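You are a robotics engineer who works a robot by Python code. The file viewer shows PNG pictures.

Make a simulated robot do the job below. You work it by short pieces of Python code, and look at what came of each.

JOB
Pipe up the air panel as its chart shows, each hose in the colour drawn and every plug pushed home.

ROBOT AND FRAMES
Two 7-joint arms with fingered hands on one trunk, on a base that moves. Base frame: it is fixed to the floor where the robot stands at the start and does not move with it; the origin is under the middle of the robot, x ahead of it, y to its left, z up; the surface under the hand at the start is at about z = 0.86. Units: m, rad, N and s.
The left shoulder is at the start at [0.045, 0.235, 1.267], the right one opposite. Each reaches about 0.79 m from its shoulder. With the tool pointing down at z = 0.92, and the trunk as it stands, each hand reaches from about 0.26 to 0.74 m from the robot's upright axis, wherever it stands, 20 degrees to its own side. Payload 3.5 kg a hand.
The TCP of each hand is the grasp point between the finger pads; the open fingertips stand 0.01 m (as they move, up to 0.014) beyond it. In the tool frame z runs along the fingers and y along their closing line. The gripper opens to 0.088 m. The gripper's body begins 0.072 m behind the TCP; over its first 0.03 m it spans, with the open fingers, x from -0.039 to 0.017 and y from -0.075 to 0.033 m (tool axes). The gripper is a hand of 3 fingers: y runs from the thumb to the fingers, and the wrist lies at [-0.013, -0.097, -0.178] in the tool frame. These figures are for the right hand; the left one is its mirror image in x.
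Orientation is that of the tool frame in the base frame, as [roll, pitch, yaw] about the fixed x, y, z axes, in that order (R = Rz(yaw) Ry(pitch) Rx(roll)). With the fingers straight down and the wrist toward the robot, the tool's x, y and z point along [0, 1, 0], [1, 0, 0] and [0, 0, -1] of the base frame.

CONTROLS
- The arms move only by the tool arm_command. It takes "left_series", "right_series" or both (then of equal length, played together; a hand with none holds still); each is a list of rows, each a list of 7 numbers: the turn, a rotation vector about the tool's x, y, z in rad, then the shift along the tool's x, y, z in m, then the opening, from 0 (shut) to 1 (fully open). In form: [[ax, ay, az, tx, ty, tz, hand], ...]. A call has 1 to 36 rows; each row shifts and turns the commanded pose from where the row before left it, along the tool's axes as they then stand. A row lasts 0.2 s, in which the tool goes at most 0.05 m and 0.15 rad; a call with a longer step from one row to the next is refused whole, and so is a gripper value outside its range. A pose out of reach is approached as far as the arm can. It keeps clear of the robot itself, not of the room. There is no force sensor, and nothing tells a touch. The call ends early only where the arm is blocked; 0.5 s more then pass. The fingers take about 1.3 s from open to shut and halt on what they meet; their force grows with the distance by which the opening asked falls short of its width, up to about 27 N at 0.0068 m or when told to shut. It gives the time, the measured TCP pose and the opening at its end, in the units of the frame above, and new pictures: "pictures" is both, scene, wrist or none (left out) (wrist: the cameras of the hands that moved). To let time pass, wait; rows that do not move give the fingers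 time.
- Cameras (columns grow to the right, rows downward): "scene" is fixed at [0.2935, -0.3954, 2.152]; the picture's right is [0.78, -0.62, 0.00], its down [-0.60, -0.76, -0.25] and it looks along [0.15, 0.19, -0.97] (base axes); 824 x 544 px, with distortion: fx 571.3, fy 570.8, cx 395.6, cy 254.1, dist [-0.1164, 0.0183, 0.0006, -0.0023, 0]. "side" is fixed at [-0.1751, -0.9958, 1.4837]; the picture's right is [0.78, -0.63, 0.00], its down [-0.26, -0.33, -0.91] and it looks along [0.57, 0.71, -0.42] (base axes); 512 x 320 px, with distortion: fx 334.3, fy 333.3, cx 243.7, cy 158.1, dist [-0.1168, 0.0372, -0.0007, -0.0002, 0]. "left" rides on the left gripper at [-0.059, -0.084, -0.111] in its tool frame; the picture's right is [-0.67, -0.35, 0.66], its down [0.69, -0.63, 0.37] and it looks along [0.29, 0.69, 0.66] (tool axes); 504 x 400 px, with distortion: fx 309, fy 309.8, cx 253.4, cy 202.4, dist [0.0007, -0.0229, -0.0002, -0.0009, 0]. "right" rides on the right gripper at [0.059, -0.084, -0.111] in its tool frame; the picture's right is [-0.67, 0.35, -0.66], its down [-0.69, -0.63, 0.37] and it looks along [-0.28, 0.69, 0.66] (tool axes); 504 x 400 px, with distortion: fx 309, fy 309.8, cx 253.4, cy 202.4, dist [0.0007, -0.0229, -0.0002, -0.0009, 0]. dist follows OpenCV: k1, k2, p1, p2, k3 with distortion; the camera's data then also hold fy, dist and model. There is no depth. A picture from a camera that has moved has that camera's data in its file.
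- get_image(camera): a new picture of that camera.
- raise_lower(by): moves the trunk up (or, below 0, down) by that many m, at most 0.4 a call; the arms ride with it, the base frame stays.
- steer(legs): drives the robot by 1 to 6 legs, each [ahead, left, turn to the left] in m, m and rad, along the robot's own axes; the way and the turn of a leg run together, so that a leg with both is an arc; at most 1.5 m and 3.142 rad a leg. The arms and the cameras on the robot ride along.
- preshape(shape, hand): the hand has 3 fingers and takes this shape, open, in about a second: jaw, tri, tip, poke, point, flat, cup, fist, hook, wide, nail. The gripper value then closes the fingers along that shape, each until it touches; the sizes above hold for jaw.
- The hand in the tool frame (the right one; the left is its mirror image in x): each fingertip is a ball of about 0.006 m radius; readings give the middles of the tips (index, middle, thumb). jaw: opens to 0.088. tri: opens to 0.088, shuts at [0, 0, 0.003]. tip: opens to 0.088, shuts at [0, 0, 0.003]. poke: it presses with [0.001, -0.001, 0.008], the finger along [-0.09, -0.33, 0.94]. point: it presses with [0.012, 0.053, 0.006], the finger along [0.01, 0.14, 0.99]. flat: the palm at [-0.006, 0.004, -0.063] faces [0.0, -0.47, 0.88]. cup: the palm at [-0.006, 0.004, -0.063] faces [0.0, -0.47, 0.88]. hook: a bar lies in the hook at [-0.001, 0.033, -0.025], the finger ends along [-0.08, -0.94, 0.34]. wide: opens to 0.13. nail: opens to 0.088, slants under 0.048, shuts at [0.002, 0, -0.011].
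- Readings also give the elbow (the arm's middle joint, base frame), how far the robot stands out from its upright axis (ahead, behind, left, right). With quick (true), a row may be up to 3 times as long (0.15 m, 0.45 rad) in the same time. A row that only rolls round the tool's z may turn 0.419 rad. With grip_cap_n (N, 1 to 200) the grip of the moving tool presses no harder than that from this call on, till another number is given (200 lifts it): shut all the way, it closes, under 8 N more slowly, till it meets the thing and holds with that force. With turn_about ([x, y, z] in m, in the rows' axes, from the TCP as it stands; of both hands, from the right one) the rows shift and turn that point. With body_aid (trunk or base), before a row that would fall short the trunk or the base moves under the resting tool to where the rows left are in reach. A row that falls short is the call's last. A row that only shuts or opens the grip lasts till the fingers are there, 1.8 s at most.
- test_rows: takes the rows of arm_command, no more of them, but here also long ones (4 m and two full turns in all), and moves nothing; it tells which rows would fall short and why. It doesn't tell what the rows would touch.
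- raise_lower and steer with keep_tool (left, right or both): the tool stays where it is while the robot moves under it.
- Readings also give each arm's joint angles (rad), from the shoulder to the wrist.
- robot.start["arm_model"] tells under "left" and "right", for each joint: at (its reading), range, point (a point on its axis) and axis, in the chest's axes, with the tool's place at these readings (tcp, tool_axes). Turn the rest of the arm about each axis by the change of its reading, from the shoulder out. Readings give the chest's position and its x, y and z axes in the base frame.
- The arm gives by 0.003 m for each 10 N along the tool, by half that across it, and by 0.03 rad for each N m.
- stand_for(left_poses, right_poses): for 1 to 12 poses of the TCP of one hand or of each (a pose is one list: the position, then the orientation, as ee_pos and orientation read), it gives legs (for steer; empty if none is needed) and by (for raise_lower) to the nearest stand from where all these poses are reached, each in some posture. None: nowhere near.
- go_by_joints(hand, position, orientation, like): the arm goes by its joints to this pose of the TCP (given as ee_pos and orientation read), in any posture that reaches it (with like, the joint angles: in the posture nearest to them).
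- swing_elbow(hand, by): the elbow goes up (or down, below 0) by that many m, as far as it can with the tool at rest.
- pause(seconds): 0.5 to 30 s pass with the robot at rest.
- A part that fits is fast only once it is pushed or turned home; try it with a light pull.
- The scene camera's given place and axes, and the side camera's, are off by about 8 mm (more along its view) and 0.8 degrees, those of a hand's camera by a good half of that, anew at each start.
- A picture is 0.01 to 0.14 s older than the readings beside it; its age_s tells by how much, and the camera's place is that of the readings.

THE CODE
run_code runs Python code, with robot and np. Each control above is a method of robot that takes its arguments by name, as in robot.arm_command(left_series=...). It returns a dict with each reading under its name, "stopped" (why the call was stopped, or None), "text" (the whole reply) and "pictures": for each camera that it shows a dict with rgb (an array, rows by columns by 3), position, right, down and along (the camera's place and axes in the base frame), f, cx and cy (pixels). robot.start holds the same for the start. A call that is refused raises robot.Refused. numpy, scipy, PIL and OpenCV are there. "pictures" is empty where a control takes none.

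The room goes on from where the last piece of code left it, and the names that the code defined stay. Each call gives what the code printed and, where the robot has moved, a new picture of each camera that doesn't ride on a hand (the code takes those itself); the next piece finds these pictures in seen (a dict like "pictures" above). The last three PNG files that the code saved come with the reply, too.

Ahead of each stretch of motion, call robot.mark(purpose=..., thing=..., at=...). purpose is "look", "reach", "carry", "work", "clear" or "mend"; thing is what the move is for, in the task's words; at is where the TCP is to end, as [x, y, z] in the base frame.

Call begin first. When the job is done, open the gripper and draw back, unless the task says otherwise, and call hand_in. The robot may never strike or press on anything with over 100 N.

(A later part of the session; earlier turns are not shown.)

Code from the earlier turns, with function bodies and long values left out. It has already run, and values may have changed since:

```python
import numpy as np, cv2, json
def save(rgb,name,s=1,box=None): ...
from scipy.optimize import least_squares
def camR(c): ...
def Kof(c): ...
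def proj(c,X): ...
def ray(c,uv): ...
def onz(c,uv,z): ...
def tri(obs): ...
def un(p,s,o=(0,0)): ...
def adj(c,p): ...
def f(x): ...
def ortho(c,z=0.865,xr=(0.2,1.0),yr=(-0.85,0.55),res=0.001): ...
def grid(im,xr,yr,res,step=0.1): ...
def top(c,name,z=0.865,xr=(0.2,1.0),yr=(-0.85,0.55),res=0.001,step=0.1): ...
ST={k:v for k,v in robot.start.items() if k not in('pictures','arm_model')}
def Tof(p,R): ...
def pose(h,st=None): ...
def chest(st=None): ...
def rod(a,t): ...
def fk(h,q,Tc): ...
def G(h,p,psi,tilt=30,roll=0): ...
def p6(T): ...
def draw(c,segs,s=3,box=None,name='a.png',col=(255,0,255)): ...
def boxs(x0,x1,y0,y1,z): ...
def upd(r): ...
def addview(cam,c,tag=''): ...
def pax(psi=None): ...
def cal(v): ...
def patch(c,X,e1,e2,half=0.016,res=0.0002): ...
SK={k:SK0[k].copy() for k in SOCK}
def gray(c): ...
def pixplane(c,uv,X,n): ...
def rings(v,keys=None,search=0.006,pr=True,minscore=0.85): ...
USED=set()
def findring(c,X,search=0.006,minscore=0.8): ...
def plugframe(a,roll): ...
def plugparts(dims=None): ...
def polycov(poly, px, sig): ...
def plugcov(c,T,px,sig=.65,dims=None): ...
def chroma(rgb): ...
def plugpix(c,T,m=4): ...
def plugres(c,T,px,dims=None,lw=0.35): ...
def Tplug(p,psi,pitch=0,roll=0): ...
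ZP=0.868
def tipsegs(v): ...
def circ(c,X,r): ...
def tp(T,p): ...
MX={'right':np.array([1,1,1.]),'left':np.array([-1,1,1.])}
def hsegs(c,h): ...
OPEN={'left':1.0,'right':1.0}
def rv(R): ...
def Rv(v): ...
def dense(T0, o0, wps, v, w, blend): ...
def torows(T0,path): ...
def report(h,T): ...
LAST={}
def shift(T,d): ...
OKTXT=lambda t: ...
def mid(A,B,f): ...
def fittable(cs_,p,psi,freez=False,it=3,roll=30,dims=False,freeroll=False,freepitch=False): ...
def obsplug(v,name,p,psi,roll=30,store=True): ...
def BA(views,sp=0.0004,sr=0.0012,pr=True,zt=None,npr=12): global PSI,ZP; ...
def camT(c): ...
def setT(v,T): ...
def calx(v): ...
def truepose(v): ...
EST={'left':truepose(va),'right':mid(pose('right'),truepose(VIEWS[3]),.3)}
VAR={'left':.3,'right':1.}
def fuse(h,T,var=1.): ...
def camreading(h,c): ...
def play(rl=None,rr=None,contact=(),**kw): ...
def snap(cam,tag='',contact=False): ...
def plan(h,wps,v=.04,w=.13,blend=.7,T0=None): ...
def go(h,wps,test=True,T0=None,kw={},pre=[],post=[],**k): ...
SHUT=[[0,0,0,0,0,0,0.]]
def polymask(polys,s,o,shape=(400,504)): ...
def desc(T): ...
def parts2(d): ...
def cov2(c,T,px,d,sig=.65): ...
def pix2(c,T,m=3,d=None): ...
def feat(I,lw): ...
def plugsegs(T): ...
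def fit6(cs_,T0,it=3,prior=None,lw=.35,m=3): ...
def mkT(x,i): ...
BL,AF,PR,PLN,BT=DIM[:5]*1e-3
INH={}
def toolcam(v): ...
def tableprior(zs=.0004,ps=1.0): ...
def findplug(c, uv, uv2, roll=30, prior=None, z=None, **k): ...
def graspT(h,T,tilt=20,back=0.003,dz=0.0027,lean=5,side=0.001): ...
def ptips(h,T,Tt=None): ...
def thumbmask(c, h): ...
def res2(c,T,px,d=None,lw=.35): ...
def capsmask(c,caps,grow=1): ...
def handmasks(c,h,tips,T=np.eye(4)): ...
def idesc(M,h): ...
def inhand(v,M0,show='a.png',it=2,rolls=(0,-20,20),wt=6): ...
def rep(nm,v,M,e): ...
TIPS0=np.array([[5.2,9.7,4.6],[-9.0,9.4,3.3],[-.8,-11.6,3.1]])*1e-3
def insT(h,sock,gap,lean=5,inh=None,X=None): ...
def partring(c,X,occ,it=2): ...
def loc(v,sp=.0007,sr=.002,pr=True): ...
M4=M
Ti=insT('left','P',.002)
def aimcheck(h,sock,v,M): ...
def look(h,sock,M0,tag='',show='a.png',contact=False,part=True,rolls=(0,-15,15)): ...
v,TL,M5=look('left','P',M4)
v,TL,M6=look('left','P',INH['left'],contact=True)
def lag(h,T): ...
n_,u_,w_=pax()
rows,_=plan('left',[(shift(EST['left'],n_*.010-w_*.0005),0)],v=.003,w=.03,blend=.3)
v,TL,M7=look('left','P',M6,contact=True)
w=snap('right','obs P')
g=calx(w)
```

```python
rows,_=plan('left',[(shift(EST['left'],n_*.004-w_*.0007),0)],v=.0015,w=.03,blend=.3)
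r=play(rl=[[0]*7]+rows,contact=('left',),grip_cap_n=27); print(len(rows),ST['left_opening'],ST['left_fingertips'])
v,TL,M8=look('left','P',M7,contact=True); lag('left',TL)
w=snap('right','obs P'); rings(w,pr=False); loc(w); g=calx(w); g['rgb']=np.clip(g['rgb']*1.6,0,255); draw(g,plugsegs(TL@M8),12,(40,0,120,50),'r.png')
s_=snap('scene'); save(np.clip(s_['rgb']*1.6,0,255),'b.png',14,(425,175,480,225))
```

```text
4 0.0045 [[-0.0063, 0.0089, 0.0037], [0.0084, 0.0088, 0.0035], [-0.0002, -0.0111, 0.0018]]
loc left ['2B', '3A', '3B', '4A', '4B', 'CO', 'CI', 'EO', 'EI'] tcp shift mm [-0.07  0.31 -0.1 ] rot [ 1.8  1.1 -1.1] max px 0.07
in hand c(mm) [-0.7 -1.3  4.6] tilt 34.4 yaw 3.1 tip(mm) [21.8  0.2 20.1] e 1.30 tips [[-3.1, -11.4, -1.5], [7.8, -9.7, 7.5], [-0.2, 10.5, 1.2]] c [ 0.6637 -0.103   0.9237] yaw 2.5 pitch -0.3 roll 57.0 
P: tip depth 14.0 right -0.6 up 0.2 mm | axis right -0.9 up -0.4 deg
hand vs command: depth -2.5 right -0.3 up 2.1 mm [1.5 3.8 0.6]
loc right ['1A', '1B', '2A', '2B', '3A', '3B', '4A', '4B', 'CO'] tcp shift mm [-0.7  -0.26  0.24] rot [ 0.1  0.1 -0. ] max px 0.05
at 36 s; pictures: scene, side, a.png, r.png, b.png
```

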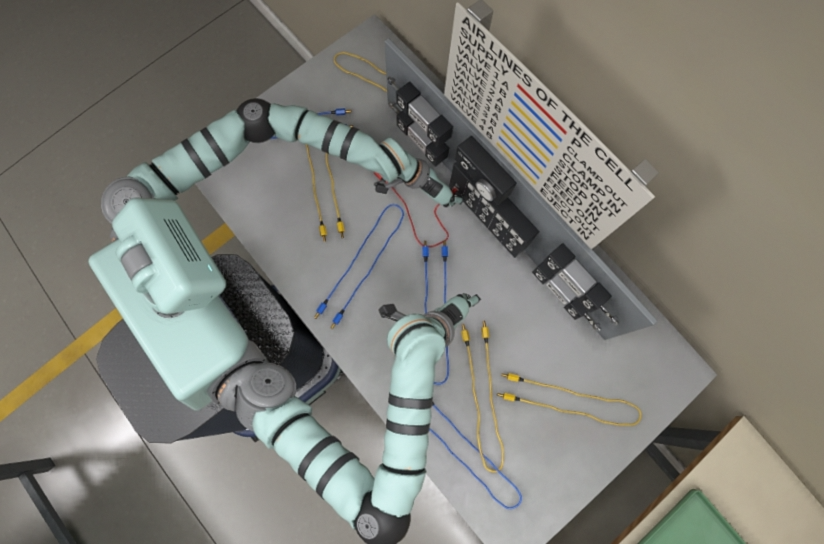

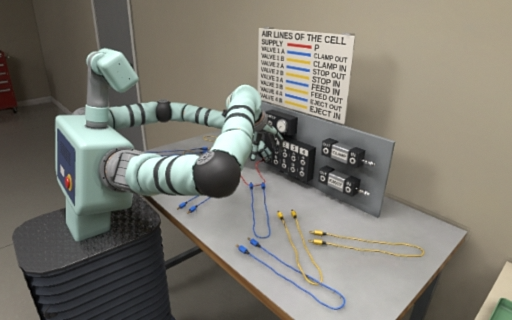

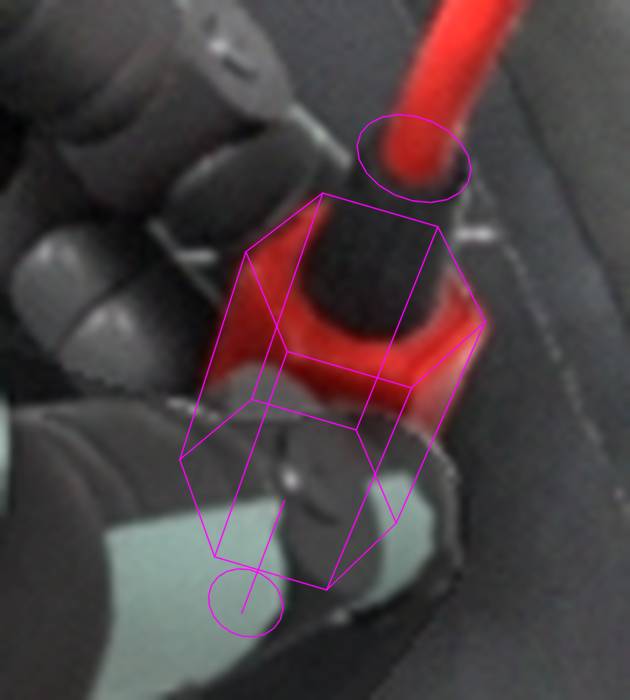

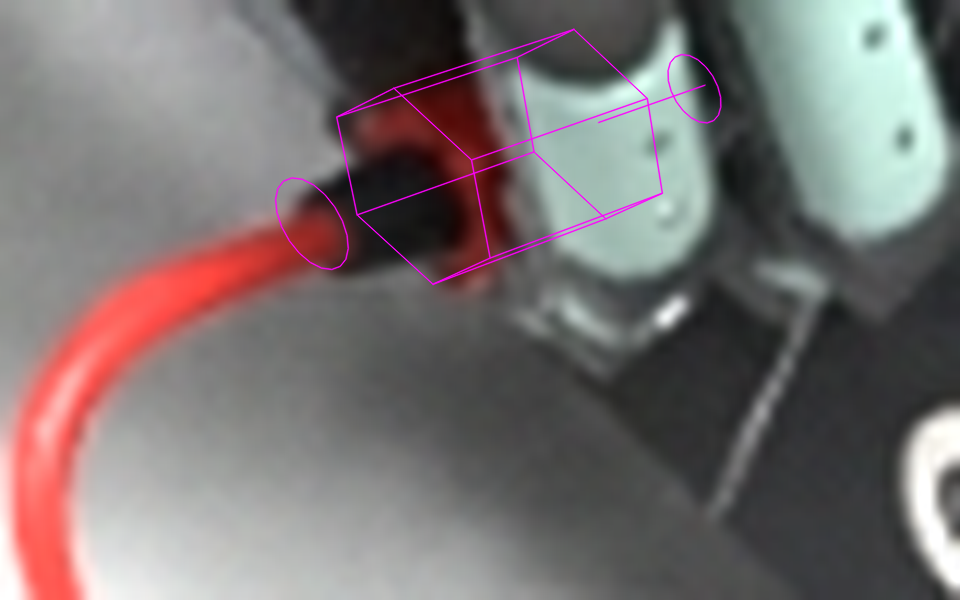

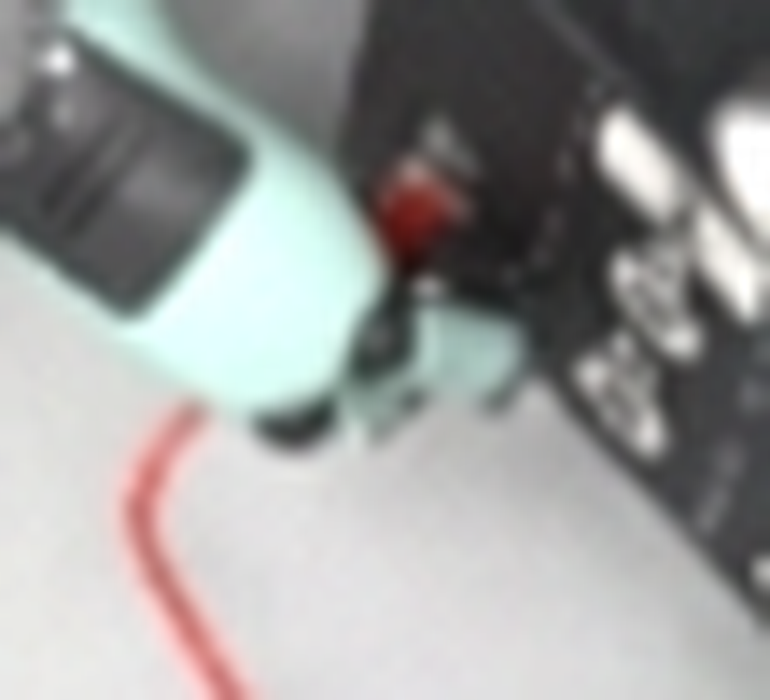

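```python
def axisfit(cs_,sock,d0=.0145,roll=55,free=True):
    n,u,w=pax(); mk=lambda y:Tof(SK[sock]+n*(y[0]*1e-3-BL/2-PLN),plugframe(n,np.radians(y[1]*5)))
    best=None
    for ro in([roll] if not free else [roll,roll+20,roll+40]):
        y=np.array([d0*1e3,ro/5+24])
        for it in range(2):
            pxs=[pix2(c,mk(y),3) for c in cs_]; y0=y.copy()
            s=least_squares(lambda z:np.concatenate([res2(c,mk(y0+z-1),px)*c.get('wt',1) for c,px in zip(cs_,pxs)]),[1.,1.],diff_step=.03,loss='soft_l1',max_nfev=15); y=y0+s.x-1
        e=np.mean(np.sqrt(1+s.fun**2))
        if best is None or e<best[0]: best=(e,y,mk(y))
    return best[1][0],best[2],best[0]
def handcam(v):
    c=calx(v); c['occ'],c['nolum']=handmasks(toolcam(v),v['cam'],v['tips']); return c
cR=calx(w); cR['occ']=polymask([[(440,0),(490,130),(500,230),(480,300),(520,400),(990,400),(990,0)]],12,(40,0)); cR['nolum']=np.ones((400,504),bool)
print('depth L',axisfit([handcam(v)],'P')[::2],'R',axisfit([cR],'P')[::2])
rows,_=plan('left',[(shift(EST['left'],-n_*.0037+w_*.0012),0)],v=.002,w=.03,blend=.3)
r=play(rl=rows+[[0]*7],contact=('left',),grip_cap_n=12)
v,TL,M9=look('left','P',M8,contact=True); lag('left',TL); print('depth L',axisfit([handcam(v)],'P')[::2])
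```

```text
depth L (np.float64(14.18929630744001), np.float64(1.5303626461417426)) R (np.float64(14.32621305895451), np.float64(1.3850543849348258))
loc left ['2B', '3A', '3B', '4A', '4B', 'CO', 'CI', 'EO'] tcp shift mm [-0.22  0.36  0.29] rot [ 2.2  0.1 -1.2] max px 0.05
in hand c(mm) [ 1.4 -1.1  5.8] tilt 35.3 yaw 5.7 tip(mm) [23.6  1.6 21.6] e 0.91 tips [[-5.0, -11.6, -1.8], [5.8, -9.4, 7.3], [-3.1, 10.4, 1.0]] c [ 0.6647 -0.1034  0.9231] yaw -0.1 pitch -1.0 roll 58.8 
P: tip depth 14.8 right 1.0 up -0.2 mm | axis right 1.7 up -1.0 deg
hand vs command: depth -0.3 right 0.2 up 0.6 mm [1.3 3.2 2.1]
depth L (np.float64(15.507951693667138), np.float64(1.289609031142524))
at 37 s; pictures: scene, side, a.png
```

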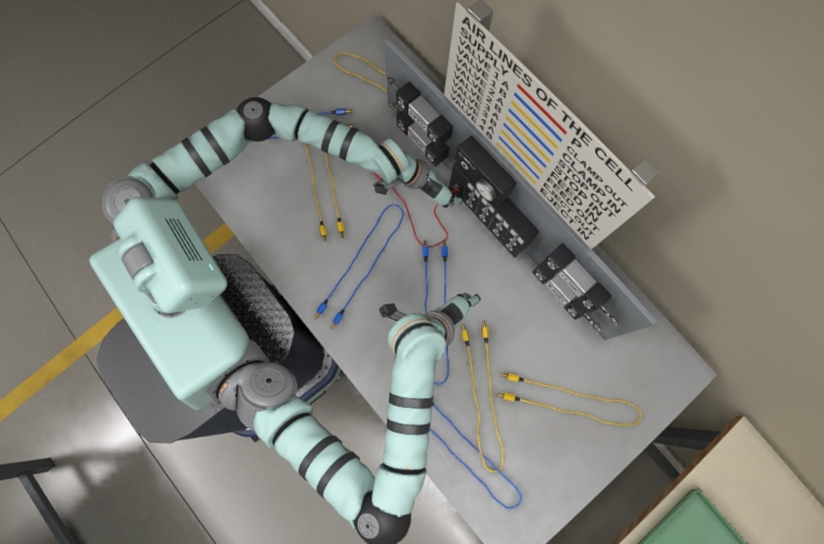

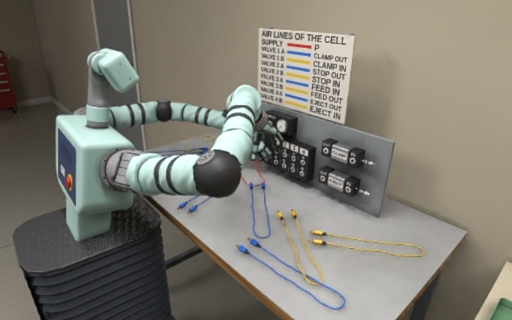

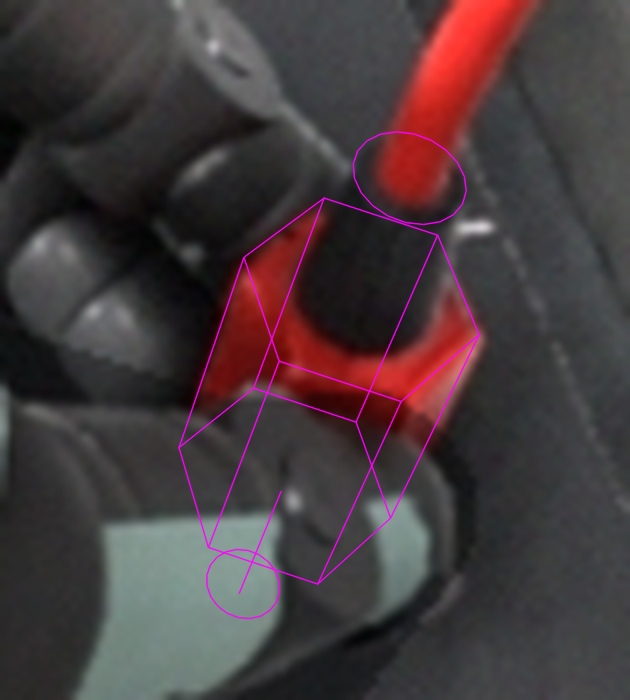

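```python
rows,_=plan('left',[(shift(EST['left'],-n_*.0025),0)],v=.002,w=.03,blend=.3)
r=play(rl=rows,contact=('left',))
v,TL,M9=look('left','P',M9,contact=True,rolls=(0,)); lag('left',TL); print('depth L',axisfit([handcam(v)],'P')[::2])
w=snap('right','obs P'); rings(w,pr=False); loc(w); cR=calx(w); cR['occ']=polymask([[(440,0),(470,130),(480,230),(480,300),(520,400),(990,400),(990,0)]],12,(40,0)); cR['nolum']=np.ones((400,504),bool)
d,T,e=axisfit([cR],'P'); print('R',d,e); g=dict(cR); g['rgb']=np.clip(g['rgb']*1.6,0,255); draw(g,plugsegs(T),12,(40,0,120,50),'r.png')
s_=snap('scene'); top(cal(s_),'b.png',ZP,(.4,.75),(-.25,.2),.0005,.05)
```

```text
loc left ['2B', '3A', '3B', '4A', '4B', 'CO', 'CI', 'EO', 'EI'] tcp shift mm [-0.31  0.49 -0.91] rot [ 0.7  0.4 -0.9] max px 0.05
in hand c(mm) [ 1.9 -1.1  6.1] tilt 34.3 yaw 6.0 tip(mm) [24.3  1.8 21.5] e 0.88 tips [[-5.5, -11.6, -1.7], [5.4, -9.4, 7.2], [-3.7, 10.3, 1.0]] c [ 0.6647 -0.1029  0.9241] yaw -0.2 pitch 0.1 roll 1.9 
P: tip depth 14.8 right 0.5 up 0.0 mm | axis right 1.9 up 0.1 deg
hand vs command: depth 1.5 right -0.4 up 0.3 mm [1.4 1.1 3.4]
depth L (np.float64(15.629945104625591), np.float64(1.4016286736406027))
loc right ['1A', '1B', '2A', '2B', '3A', '3B', '4A', '4B', 'CO'] tcp shift mm [ 0.34 -0.05 -0.44] rot [ 0.2  0.  -0.2] max px 0.06
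R 13.528188748560188 1.3181492259507124
at 37 s; pictures: scene, side, a.png, r.png, b.png
```

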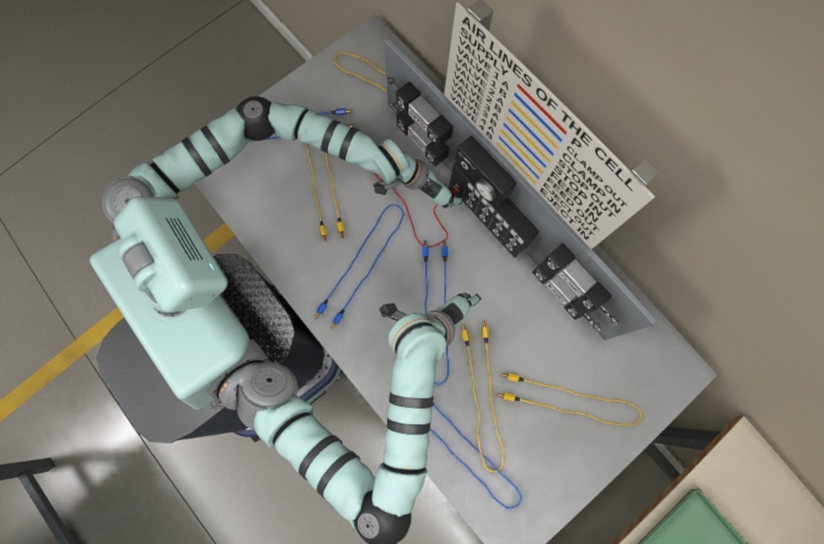

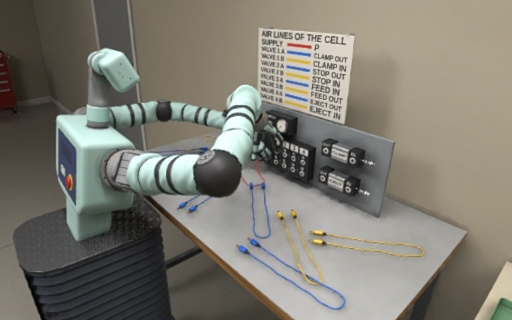

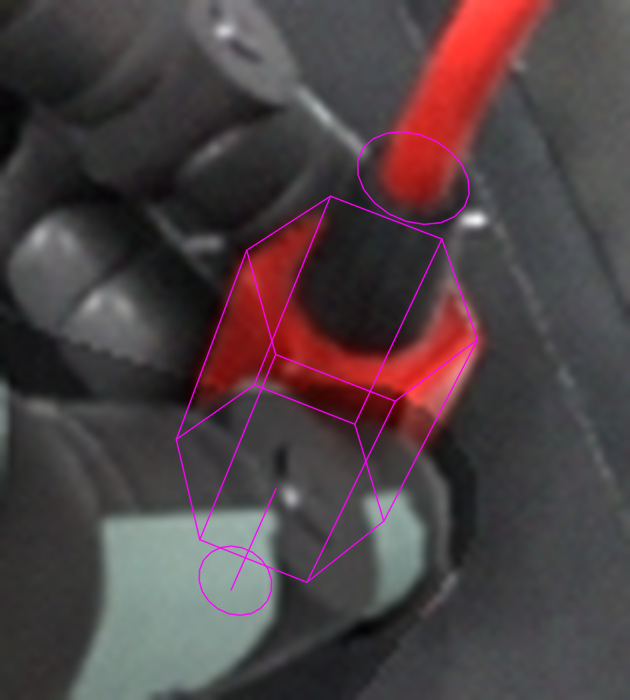

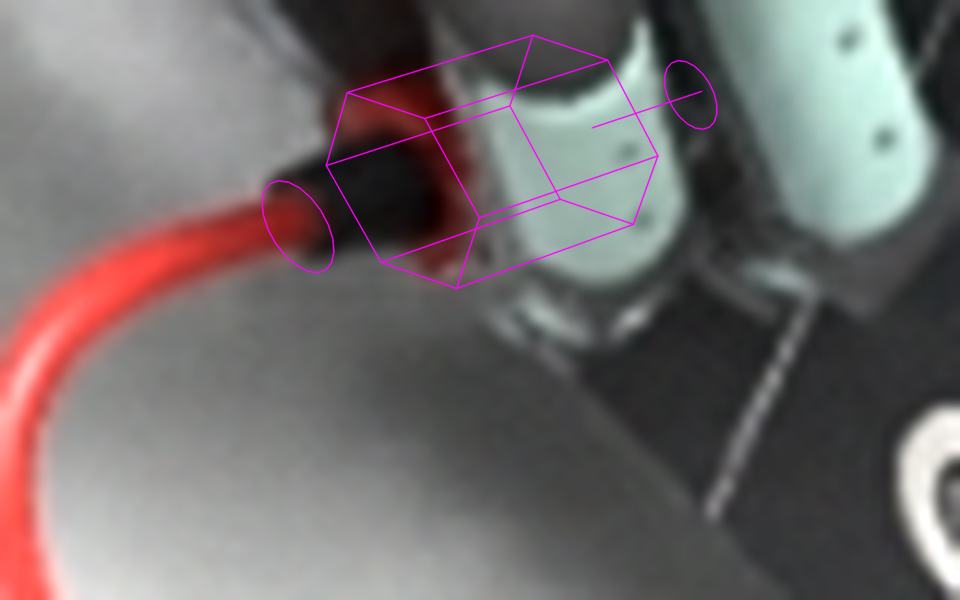

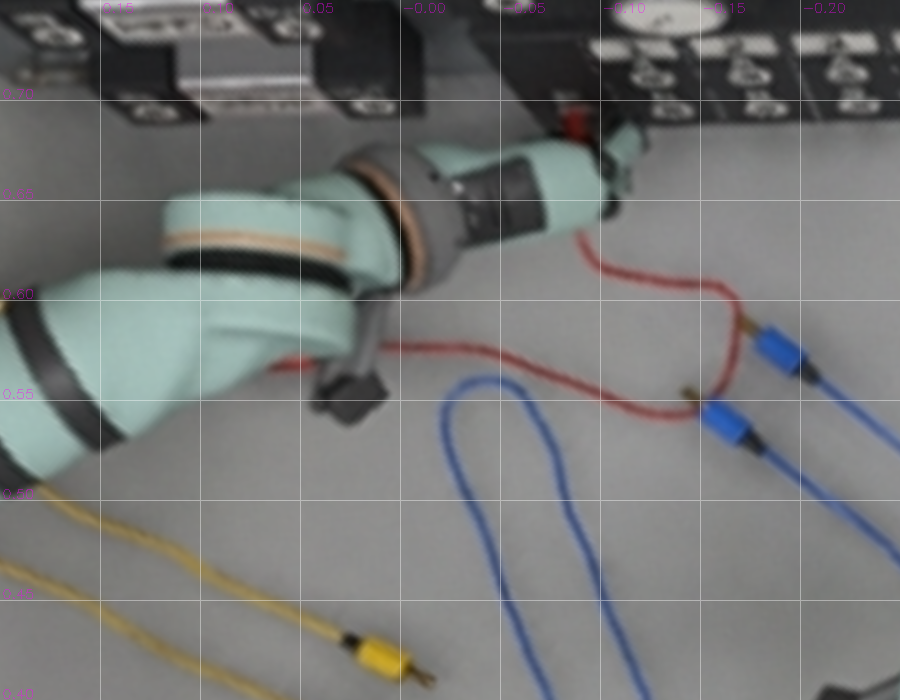

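```python
USED.add('P')
def along(T,d): return T@Tof(d,np.eye(3))
EST['left']=shift(TL,-n_*.001); VAR['left']=.6
robot.mark(purpose='clear',thing='red plug in port P',at=list(along(EST['left'],[0,0,-.04])[:3,3]))
r=go('left',[(shift(along(EST['left'],[0,0,-.035]),[-.004,0,.005]),.3)],v=.02,pre=[[0,0,0,0,0,0,.3]])
robot.mark(purpose='reach',thing='second red hose plug',at=[.572,.05,.872])
r=upd(robot.preshape(shape='tip',hand='left')); OPEN['left']=1.0; print(ST['left_fingertips'])
Th=G('left',[.572,.045,.905],92,30,-3)
r=go('left',[(shift(mid(EST['left'],Th,.75),[0,0,.01]),.3),(Th,.3)])
print(ST['left_fingertips'])
v=snap('left','hover r2'); rings(v); draw(cal(v),tipsegs(v),2,None,'l.png')
w=snap('right','obs P'); rings(w,pr=False); loc(w); cR=calx(w); d,T,e=axisfit([cR],'P'); print('R',d,e); g=dict(cR); g['rgb']=np.clip(g['rgb']*1.6,0,255); draw(g,plugsegs(T),12,(40,0,120,50),'r.png')
```

```text
left at [ 0.6349 -0.1031  0.9609] err mm [ 0.07  0.09 -0.33] mrad [ 1.   0.9 -1.3] open 0.0258 
  q [1.773, 0.527, -1.346, 1.34, 1.44, -0.771, -0.068] elbow [0.3944, 0.2507, 1.1222] chest [0.0361, -0.0012, 1.0976]
[[-0.0001, 0.0484, 0.0016], [0.0076, -0.0034, -0.0369], [-0.001, -0.0495, 0.0016]]
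left at [0.5721 0.0431 0.9051] err mm [ 0.1 -1.9  0.1] mrad [-3.5 -4.7 -0.5] open 0.0234 
  q [1.89, 0.485, -1.611, 1.557, 1.672, -2.066, 2.075] elbow [0.3982, 0.2314, 1.1463] chest [0.0347, -0.001, 1.0945]
[[0.0, 0.0197, 0.0041], [0.0079, -0.0025, -0.0392], [0.0001, -0.0191, 0.0026]]
left SO d(mm) [-0.02  0.54 -0.03] sc 0.96 rms 0.091 ro 9.57 ri 5.64 sig 0.61
loc right ['1A', '1B', '2A', '2B', '3A', '3B', '4A', '4B', 'CO'] tcp shift mm [ 0.05 -0.12 -0.3 ] rot [ 0.4  0.1 -0.4] max px 0.04
R 14.343251385052469 1.3411131658268163
at 44 s; pictures: scene, side, l.png, r.png
```

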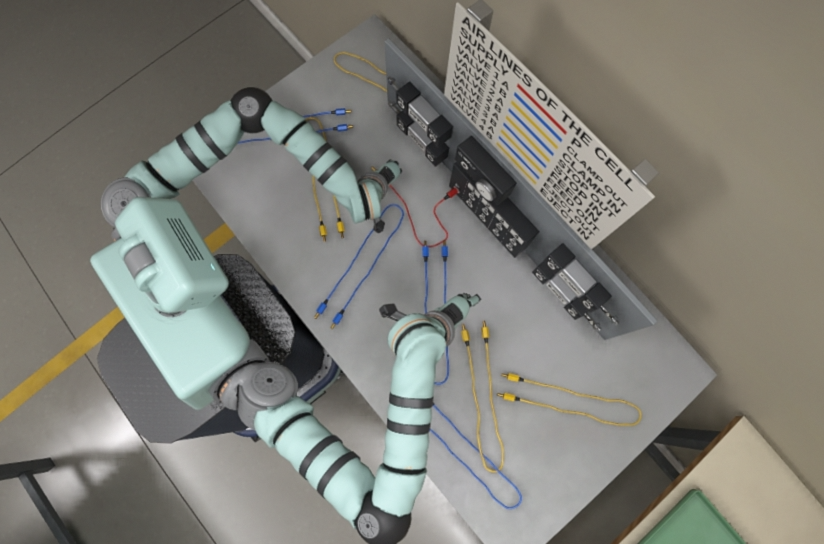

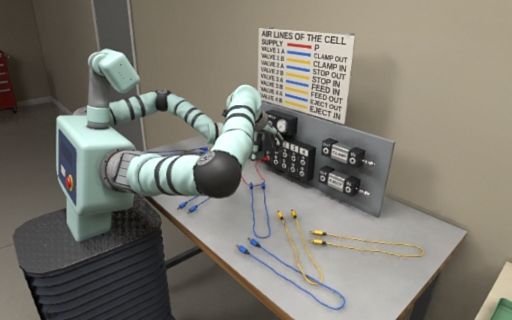

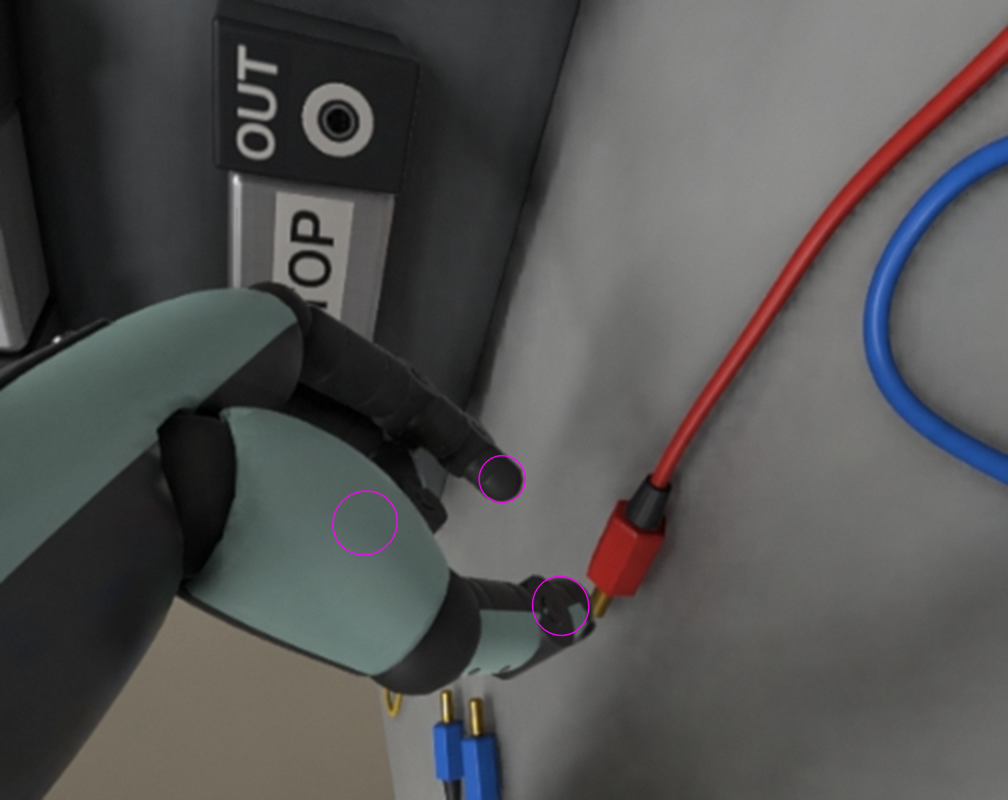

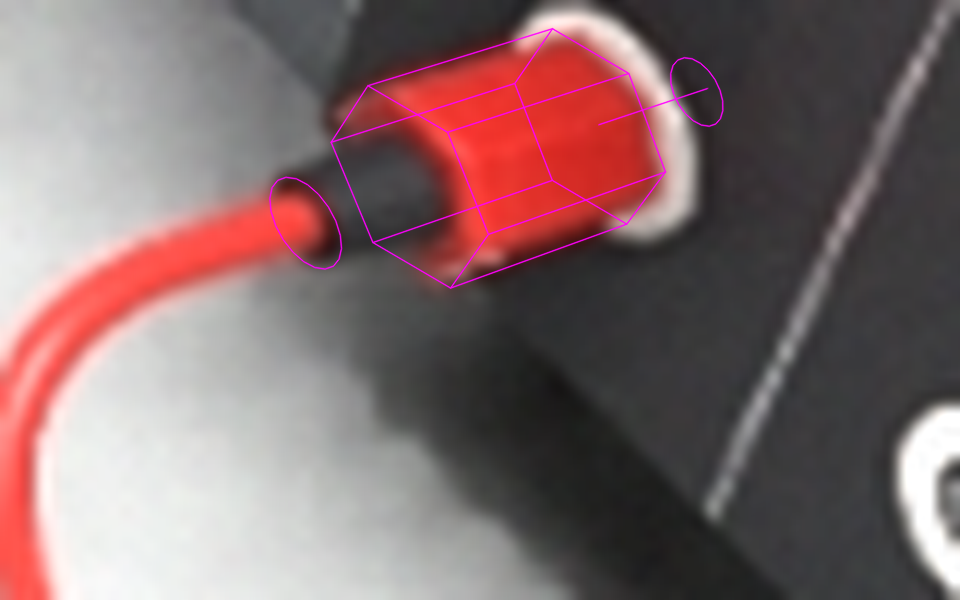

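```python
EST['left']=loc(v); VAR['left']=.25
c=calx(v); c['occ'],_=handmasks(toolcam(v),'left',v['tips'])
T1,e,sd=findplug(c,un((626,548),2),un((597,612),2),prior=tableprior()); print(desc(T1),e,sd)
assert e<.9
Tg=graspT('left',T1,tilt=30,back=.0025,dz=.0014,lean=3,side=.0005)
r=go('left',[(shift(Tg,[0,0,.012]),.28),(Tg,.27,.5)],v=.015,blend=.4,post=SHUT,kw=dict(grip_cap_n=14))
print(ST['left_fingertips'],ptips('left',T1))
def showhand(v,M=None,s=7):
    c=toolcam(v); c['rgb']=np.clip(c['rgb']*min(2.5,150/np.percentile(c['rgb'][200:340,180:330],70)),0,255)
    b=(215,215,315,325) if v['cam']=='left' else (185,205,285,315)
    return draw(c,(plugsegs(M) if M is not None else []),s,b,None)
M0=np.linalg.inv(EST['left'])@T1; print('lying',idesc(M0,'left'))
v1=snap('left','closed r2'); 
TIPS0=np.array([[0,10.2,4.2],[0,10.2,4.2],[-.3,-11.3,3.0]])*1e-3
v1['tips']=TIPS0*MX['left']; M1,e,sd=inhand(v1,M0,True); rep('closed',v1,M1,e); im1=LAST['im']
robot.mark(purpose='carry',thing='second red plug to SUPPLY',at=[0.64,-0.107,1.072])
r=go('left',[(shift(EST['left'],[0,0,.04]),0)],v=.015); print(ST['left_fingertips'])
v2=snap('left','lifted r2'); v2['tips']=TIPS0*MX['left']; M2,e,sd=inhand(v2,M1,True); rep('lifted',v2,M2,e); save(np.hstack([im1,LAST['im']]),'a.png')
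```

```text
loc left ['SO'] tcp shift mm [ 0.19 -0.44  0.01] rot [-0.1 -0.  -0.6] max px 0.01
c [0.5729 0.0567 0.8688] yaw 94.6 pitch 0.3 roll 35.4 tip [0.5707 0.084  0.8689] 0.5963762383686743 [0.34 0.38 0.08 0.51 0.11 0.3 ]
left at [0.575  0.0555 0.8728] err mm [1.4  1.22 2.47] mrad [-0.1 -6.2  1.4] open 0.0066 
  q [1.831, 0.466, -1.646, 1.513, 1.623, -2.042, 2.098] elbow [0.3954, 0.2315, 1.1228] chest [0.034, -0.001, 1.0945]
[[-0.0039, 0.0081, 0.0042], [0.008, -0.0023, -0.0446], [0.0042, -0.0103, 0.0018]] [[-3.5, -9.2, -3.0], [-17.4, 3.7, 44.7], [2.3, 9.5, 2.1]]
lying c(mm) [ 0.9 -1.   2.9] tilt 29.7 yaw 0.0 tip(mm) [24.6 -0.9 16.5]
closed c(mm) [ 2.  -1.1  3.9] tilt 35.9 yaw 0.2 tip(mm) [24.2 -1.  19.9] e 1.74 tips [[-1.4, -11.4, -0.8], [-1.4, -11.4, -0.8], [-1.9, 10.1, -0.9]] c [0.5727 0.0585 0.869 ] yaw 94.1 pitch -5.8 roll 57.5 
left at [0.5744 0.0562 0.9102] err mm [ 0.39  1.29 -1.17] mrad [-2.  -0.3 -1.9] open 0.0065 
  q [1.901, 0.506, -1.62, 1.548, 1.71, -2.082, 2.089] elbow [0.3958, 0.2368, 1.147] chest [0.0365, -0.0018, 1.0941]
[[0.0, 0.0094, 0.0039], [0.0081, -0.0021, -0.0487], [-0.0016, -0.012, 0.0026]]
lifted c(mm) [ 0.1 -1.   2.8] tilt 27.6 yaw -8.9 tip(mm) [24.  -5.2 15.4] e 0.69 tips [[-1.2, -11.2, -0.6], [-1.2, -11.2, -0.6], [1.9, 10.1, -0.6]] c [0.5731 0.0567 0.9086] yaw 103.6 pitch 1.8 roll 44.7
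at 48 s; pictures: scene, side, a.png
```

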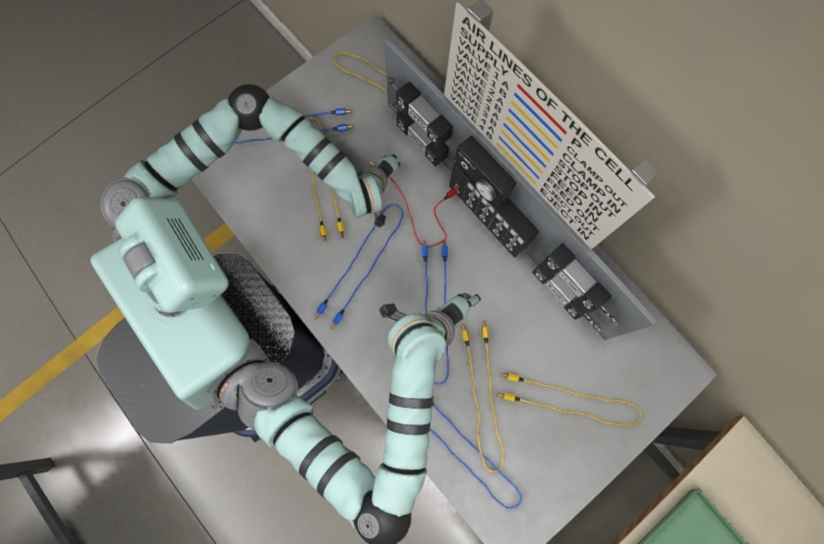

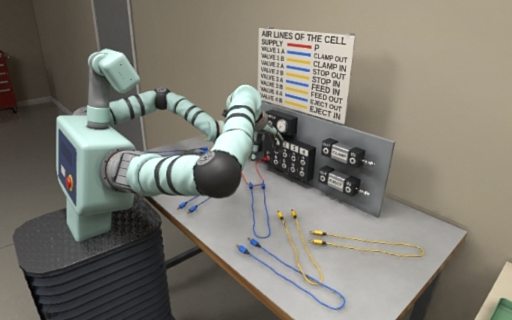

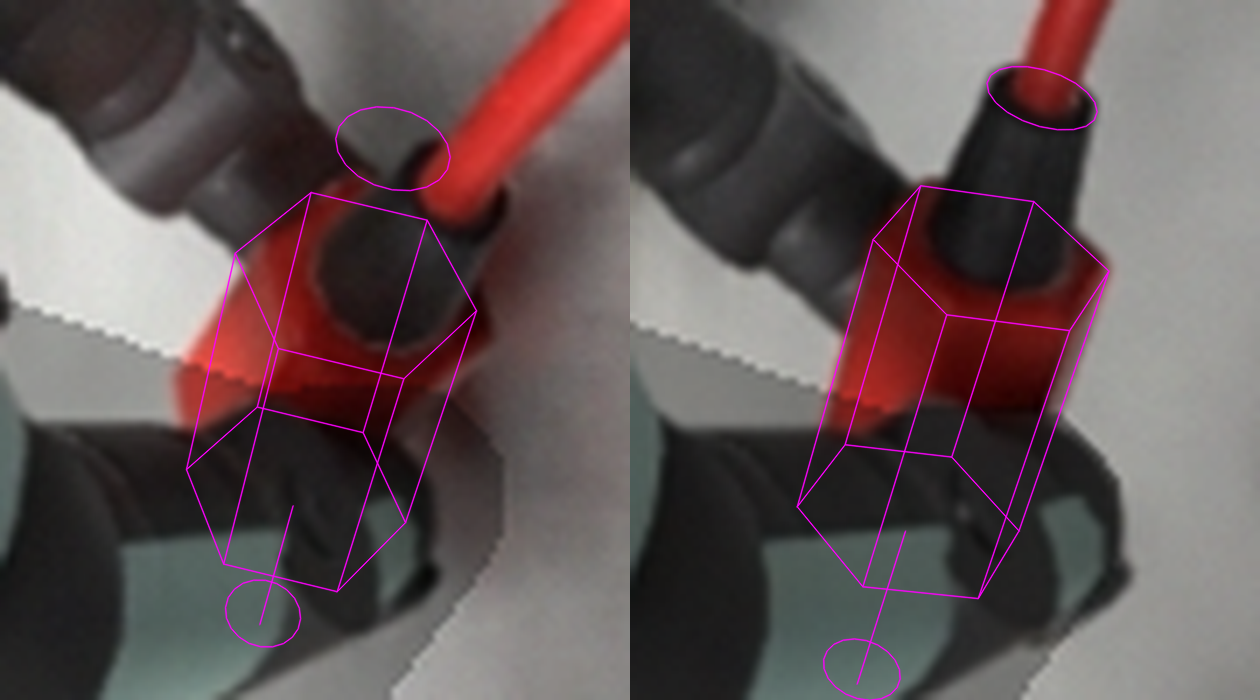

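```python
ims=[]
for i in range(2):
    upd(robot.pause(seconds=.7)); print(ST['left_fingertips'],ST['left_opening'])
    v3=snap('left','lifted r2'); v3['tips']=TIPS0*MX['left']; M3,e,sd=inhand(v3,M2,True,rolls=(0,)); rep('later',v3,M3,e); ims.append(LAST['im'])
save(np.hstack(ims),'a.png')
```

```text
[[-0.0013, 0.0094, 0.0034], [0.0081, -0.0021, -0.0487], [-0.0002, -0.0124, 0.0016]] 0.007
later c(mm) [ 0.4 -1.   3.1] tilt 28.2 yaw -5.1 tip(mm) [24.4 -3.4 16. ] e 0.65 tips [[-0.9, -11.2, -0.5], [-0.9, -11.2, -0.5], [0.7, 10.3, -0.5]] c [0.5731 0.057  0.9084] yaw 99.8 pitch 1.5 roll 46.8 
[[-0.0013, 0.0094, 0.0034], [0.0081, -0.0021, -0.0487], [0.0012, -0.012, 0.0033]] 0.0071
later c(mm) [ 1.1 -1.1  3. ] tilt 27.2 yaw -1.5 tip(mm) [25.4 -1.8 15.5] e 0.65 tips [[-0.7, -11.3, -0.9], [-0.7, -11.3, -0.9], [-0.4, 10.2, -0.9]] c [0.5729 0.0573 0.9088] yaw 96.4 pitch 2.7 roll 48.2
at 50 s; pictures: scene, side, a.png
```

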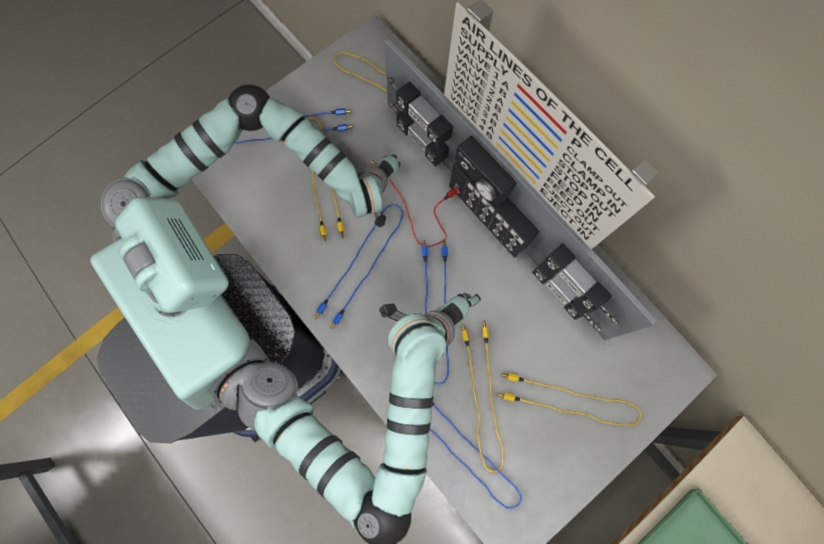

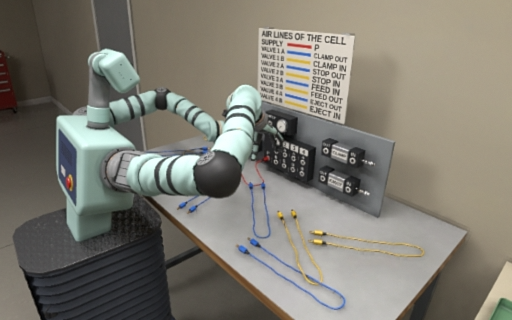

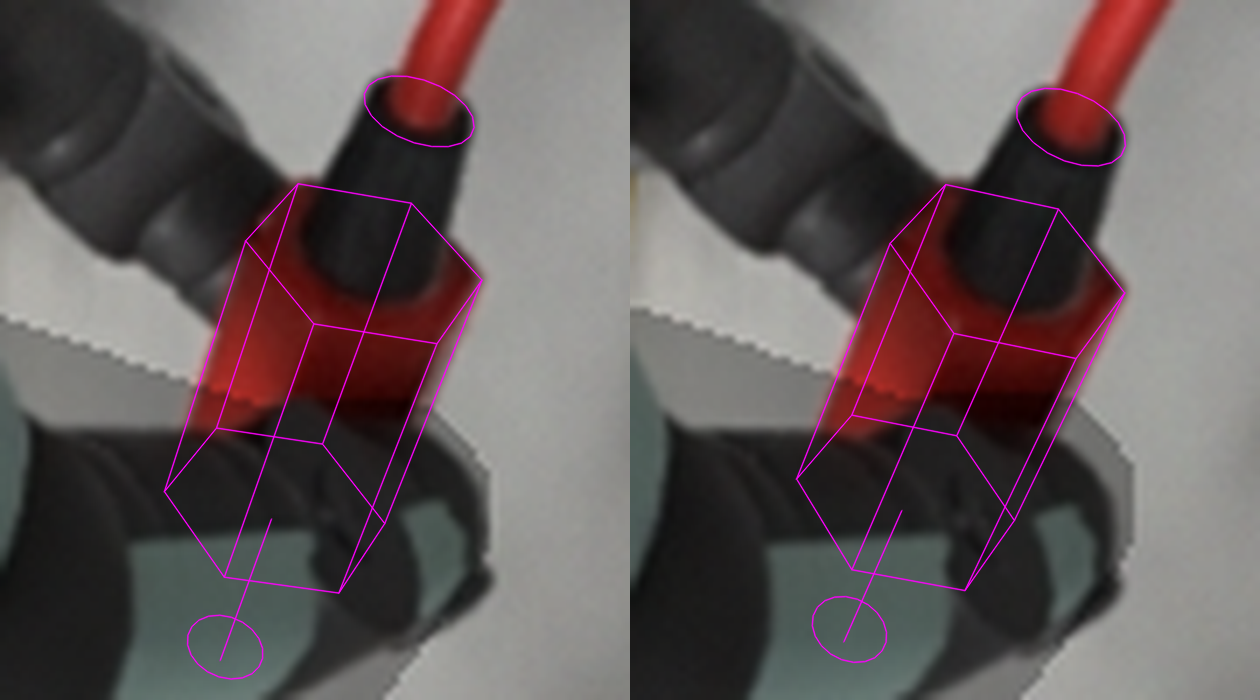

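```python
INH['left']=M3
Ti=insT('left','SUP',.006,lean=8)
B=mid(EST['left'],Ti,.88); B[:3,3]=Ti[:3,3]+[-.025,.012,-.006]
r=go('left',[(B,0),(Ti,0,.4)],v=.032,w=.12); print(ST['left_fingertips'])
v,TL,M4=look('left','SUP',M3); draw(calx(v),plugsegs(TL@M4),2,None,'l.png')
```

```text
left at [ 0.6426 -0.1079  1.0733] err mm [ 1.21  1.09 -1.75] mrad [-1.5  0.2  2.8] open 0.0067 
  q [1.815, 0.443, -0.948, 1.068, 1.862, -1.168, -0.394] elbow [0.395, 0.2227, 1.1386] chest [0.0368, -0.0018, 1.0941]
[[-0.0014, 0.0098, 0.0037], [0.0081, -0.0021, -0.0487], [0.0, -0.0117, 0.0024]]
loc left ['1A', '1B', '2A', '2B', '3B', '4A', 'CO'] tcp shift mm [-0.42  0.68 -1.07] rot [1.8 1.4 0.1] max px 0.03
in hand c(mm) [-0.4 -1.1  2.6] tilt 20.2 yaw -2.0 tip(mm) [25.2 -2.1 12. ] e 0.94 tips [[0.5, -11.4, 0.3], [0.5, -11.4, 0.3], [1.2, 10.0, -1.6]] c [ 0.6437 -0.1079  1.0715] yaw 3.2 pitch 6.8 roll 49.1 
SUP: tip depth -6.6 right -1.8 up 1.0 mm | axis right -1.6 up 6.8 deg
at 54 s; pictures: scene, side, a.png, l.png
```

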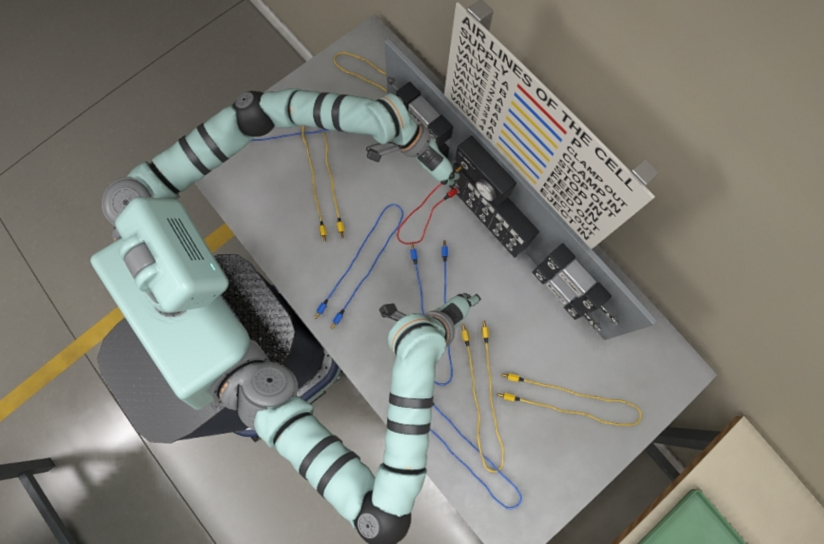

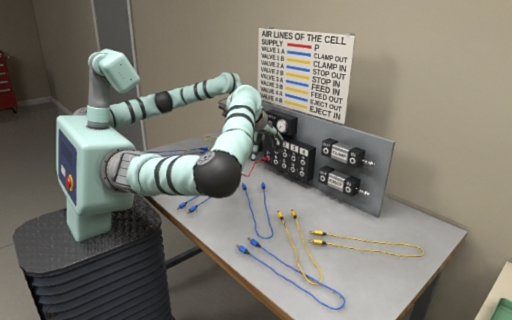

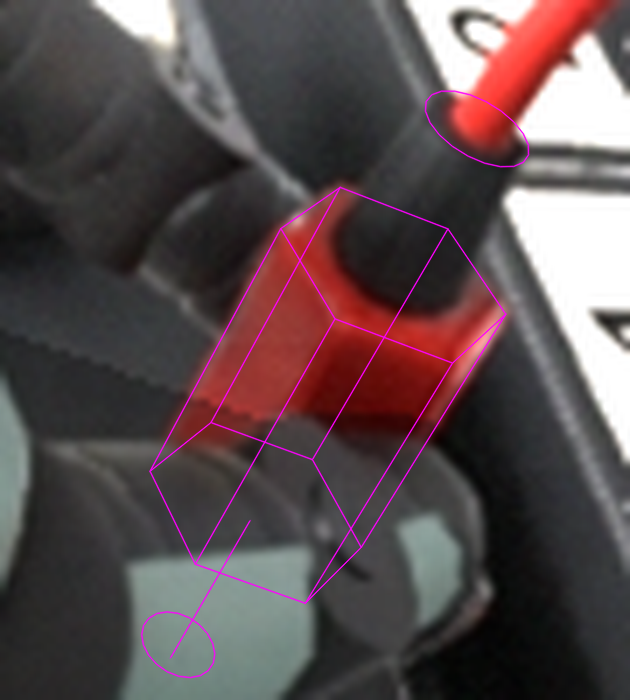

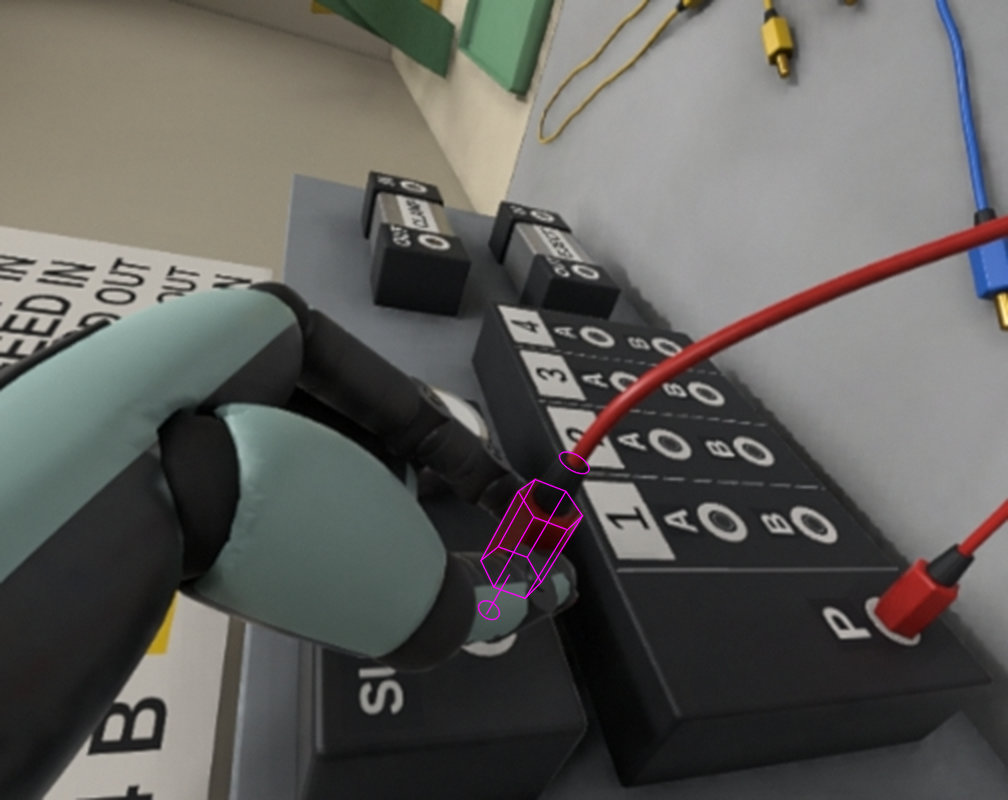

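```python
INH['left']=M4; EST['left']=TL; VAR['left']=.1
r=go('left',[(insT('left','SUP',.0015,lean=8),0)],v=.004,w=.05,blend=.5); print(ST['left_fingertips'])
v,TL,M5=look('left','SUP',M4)
```

```text
left at [ 0.648  -0.1092  1.0759] err mm [ 0.28 -0.34  0.45] mrad [-0.8  2.7 -2.8] open 0.0066 
  q [1.862, 0.356, -0.894, 0.827, 2.035, -1.309, -0.489] elbow [0.3936, 0.1987, 1.1454] chest [0.0368, -0.002, 1.0941]
[[-0.0014, 0.0094, 0.0041], [0.0081, -0.0021, -0.0487], [0.0009, -0.0128, 0.0028]]
loc left ['1A', '1B', '2A', '2B', '3B', '4A', 'CO'] tcp shift mm [-0.43 -0.28  0.05] rot [ 0.1  1.3 -1. ] max px 0.08
in hand c(mm) [ 0.7 -1.1  3.4] tilt 18.6 yaw 2.3 tip(mm) [26.6  0.  12.1] e 1.03 tips [[0.0, -11.3, 0.6], [0.0, -11.3, 0.6], [-0.9, 10.1, -1.1]] c [ 0.6497 -0.1085  1.0725] yaw -2.4 pitch 2.1 roll 50.7 
SUP: tip depth -0.6 right 2.6 up 0.9 mm | axis right 4.1 up 2.1 deg
at 58 s; pictures: scene, side, a.png
```

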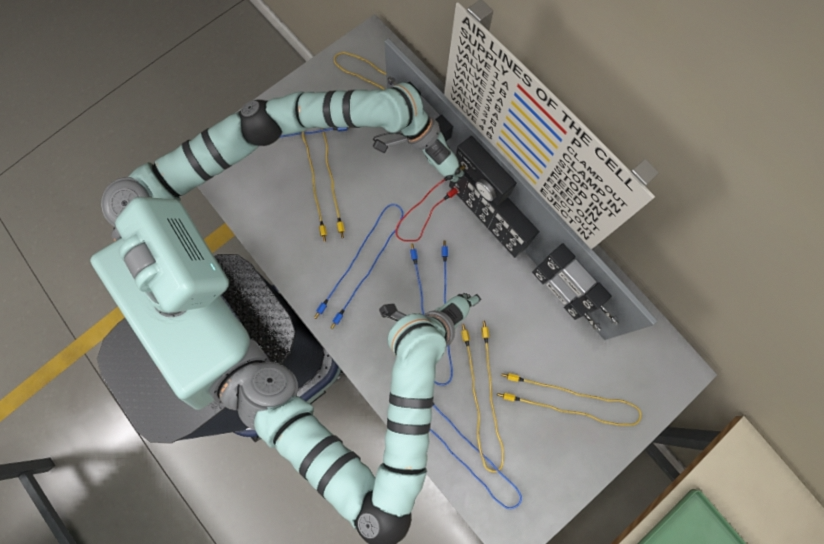

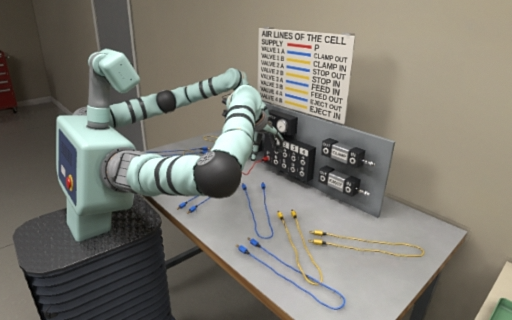

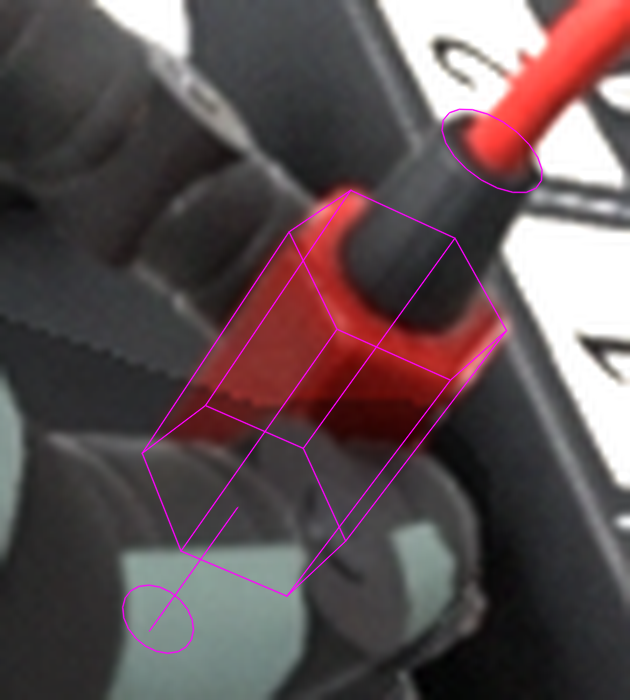

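```python
v,TL,M6=look('left','SUP',M5,rolls=(0,))
w=snap('right','obs'); s_=snap('scene'); d_=snap('side')
a=draw(cal(s_),plugsegs(TL@M6),16,(435,160,480,205),None); b=draw(cal(d_),plugsegs(TL@M6),16,(245,100,290,145),None); save(np.hstack([a,b]),'b.png')
```

```text
loc left ['1A', '1B', '2A', '2B', '3B', '4A', 'CO'] tcp shift mm [-0.34 -0.12 -0.11] rot [ 0.8  0.6 -1. ] max px 0.06
in hand c(mm) [ 0.9 -1.1  3.5] tilt 17.8 yaw 1.9 tip(mm) [26.9 -0.2 11.9] e 1.02 tips [[-0.3, -11.3, 0.6], [-0.3, -11.3, 0.6], [-1.0, 10.1, -1.1]] c [ 0.65   -0.1086  1.0726] yaw -2.0 pitch 2.8 roll 51.5 
SUP: tip depth -0.2 right 2.4 up 1.1 mm | axis right 3.6 up 2.8 deg
at 59 s; pictures: a.png, b.png
```

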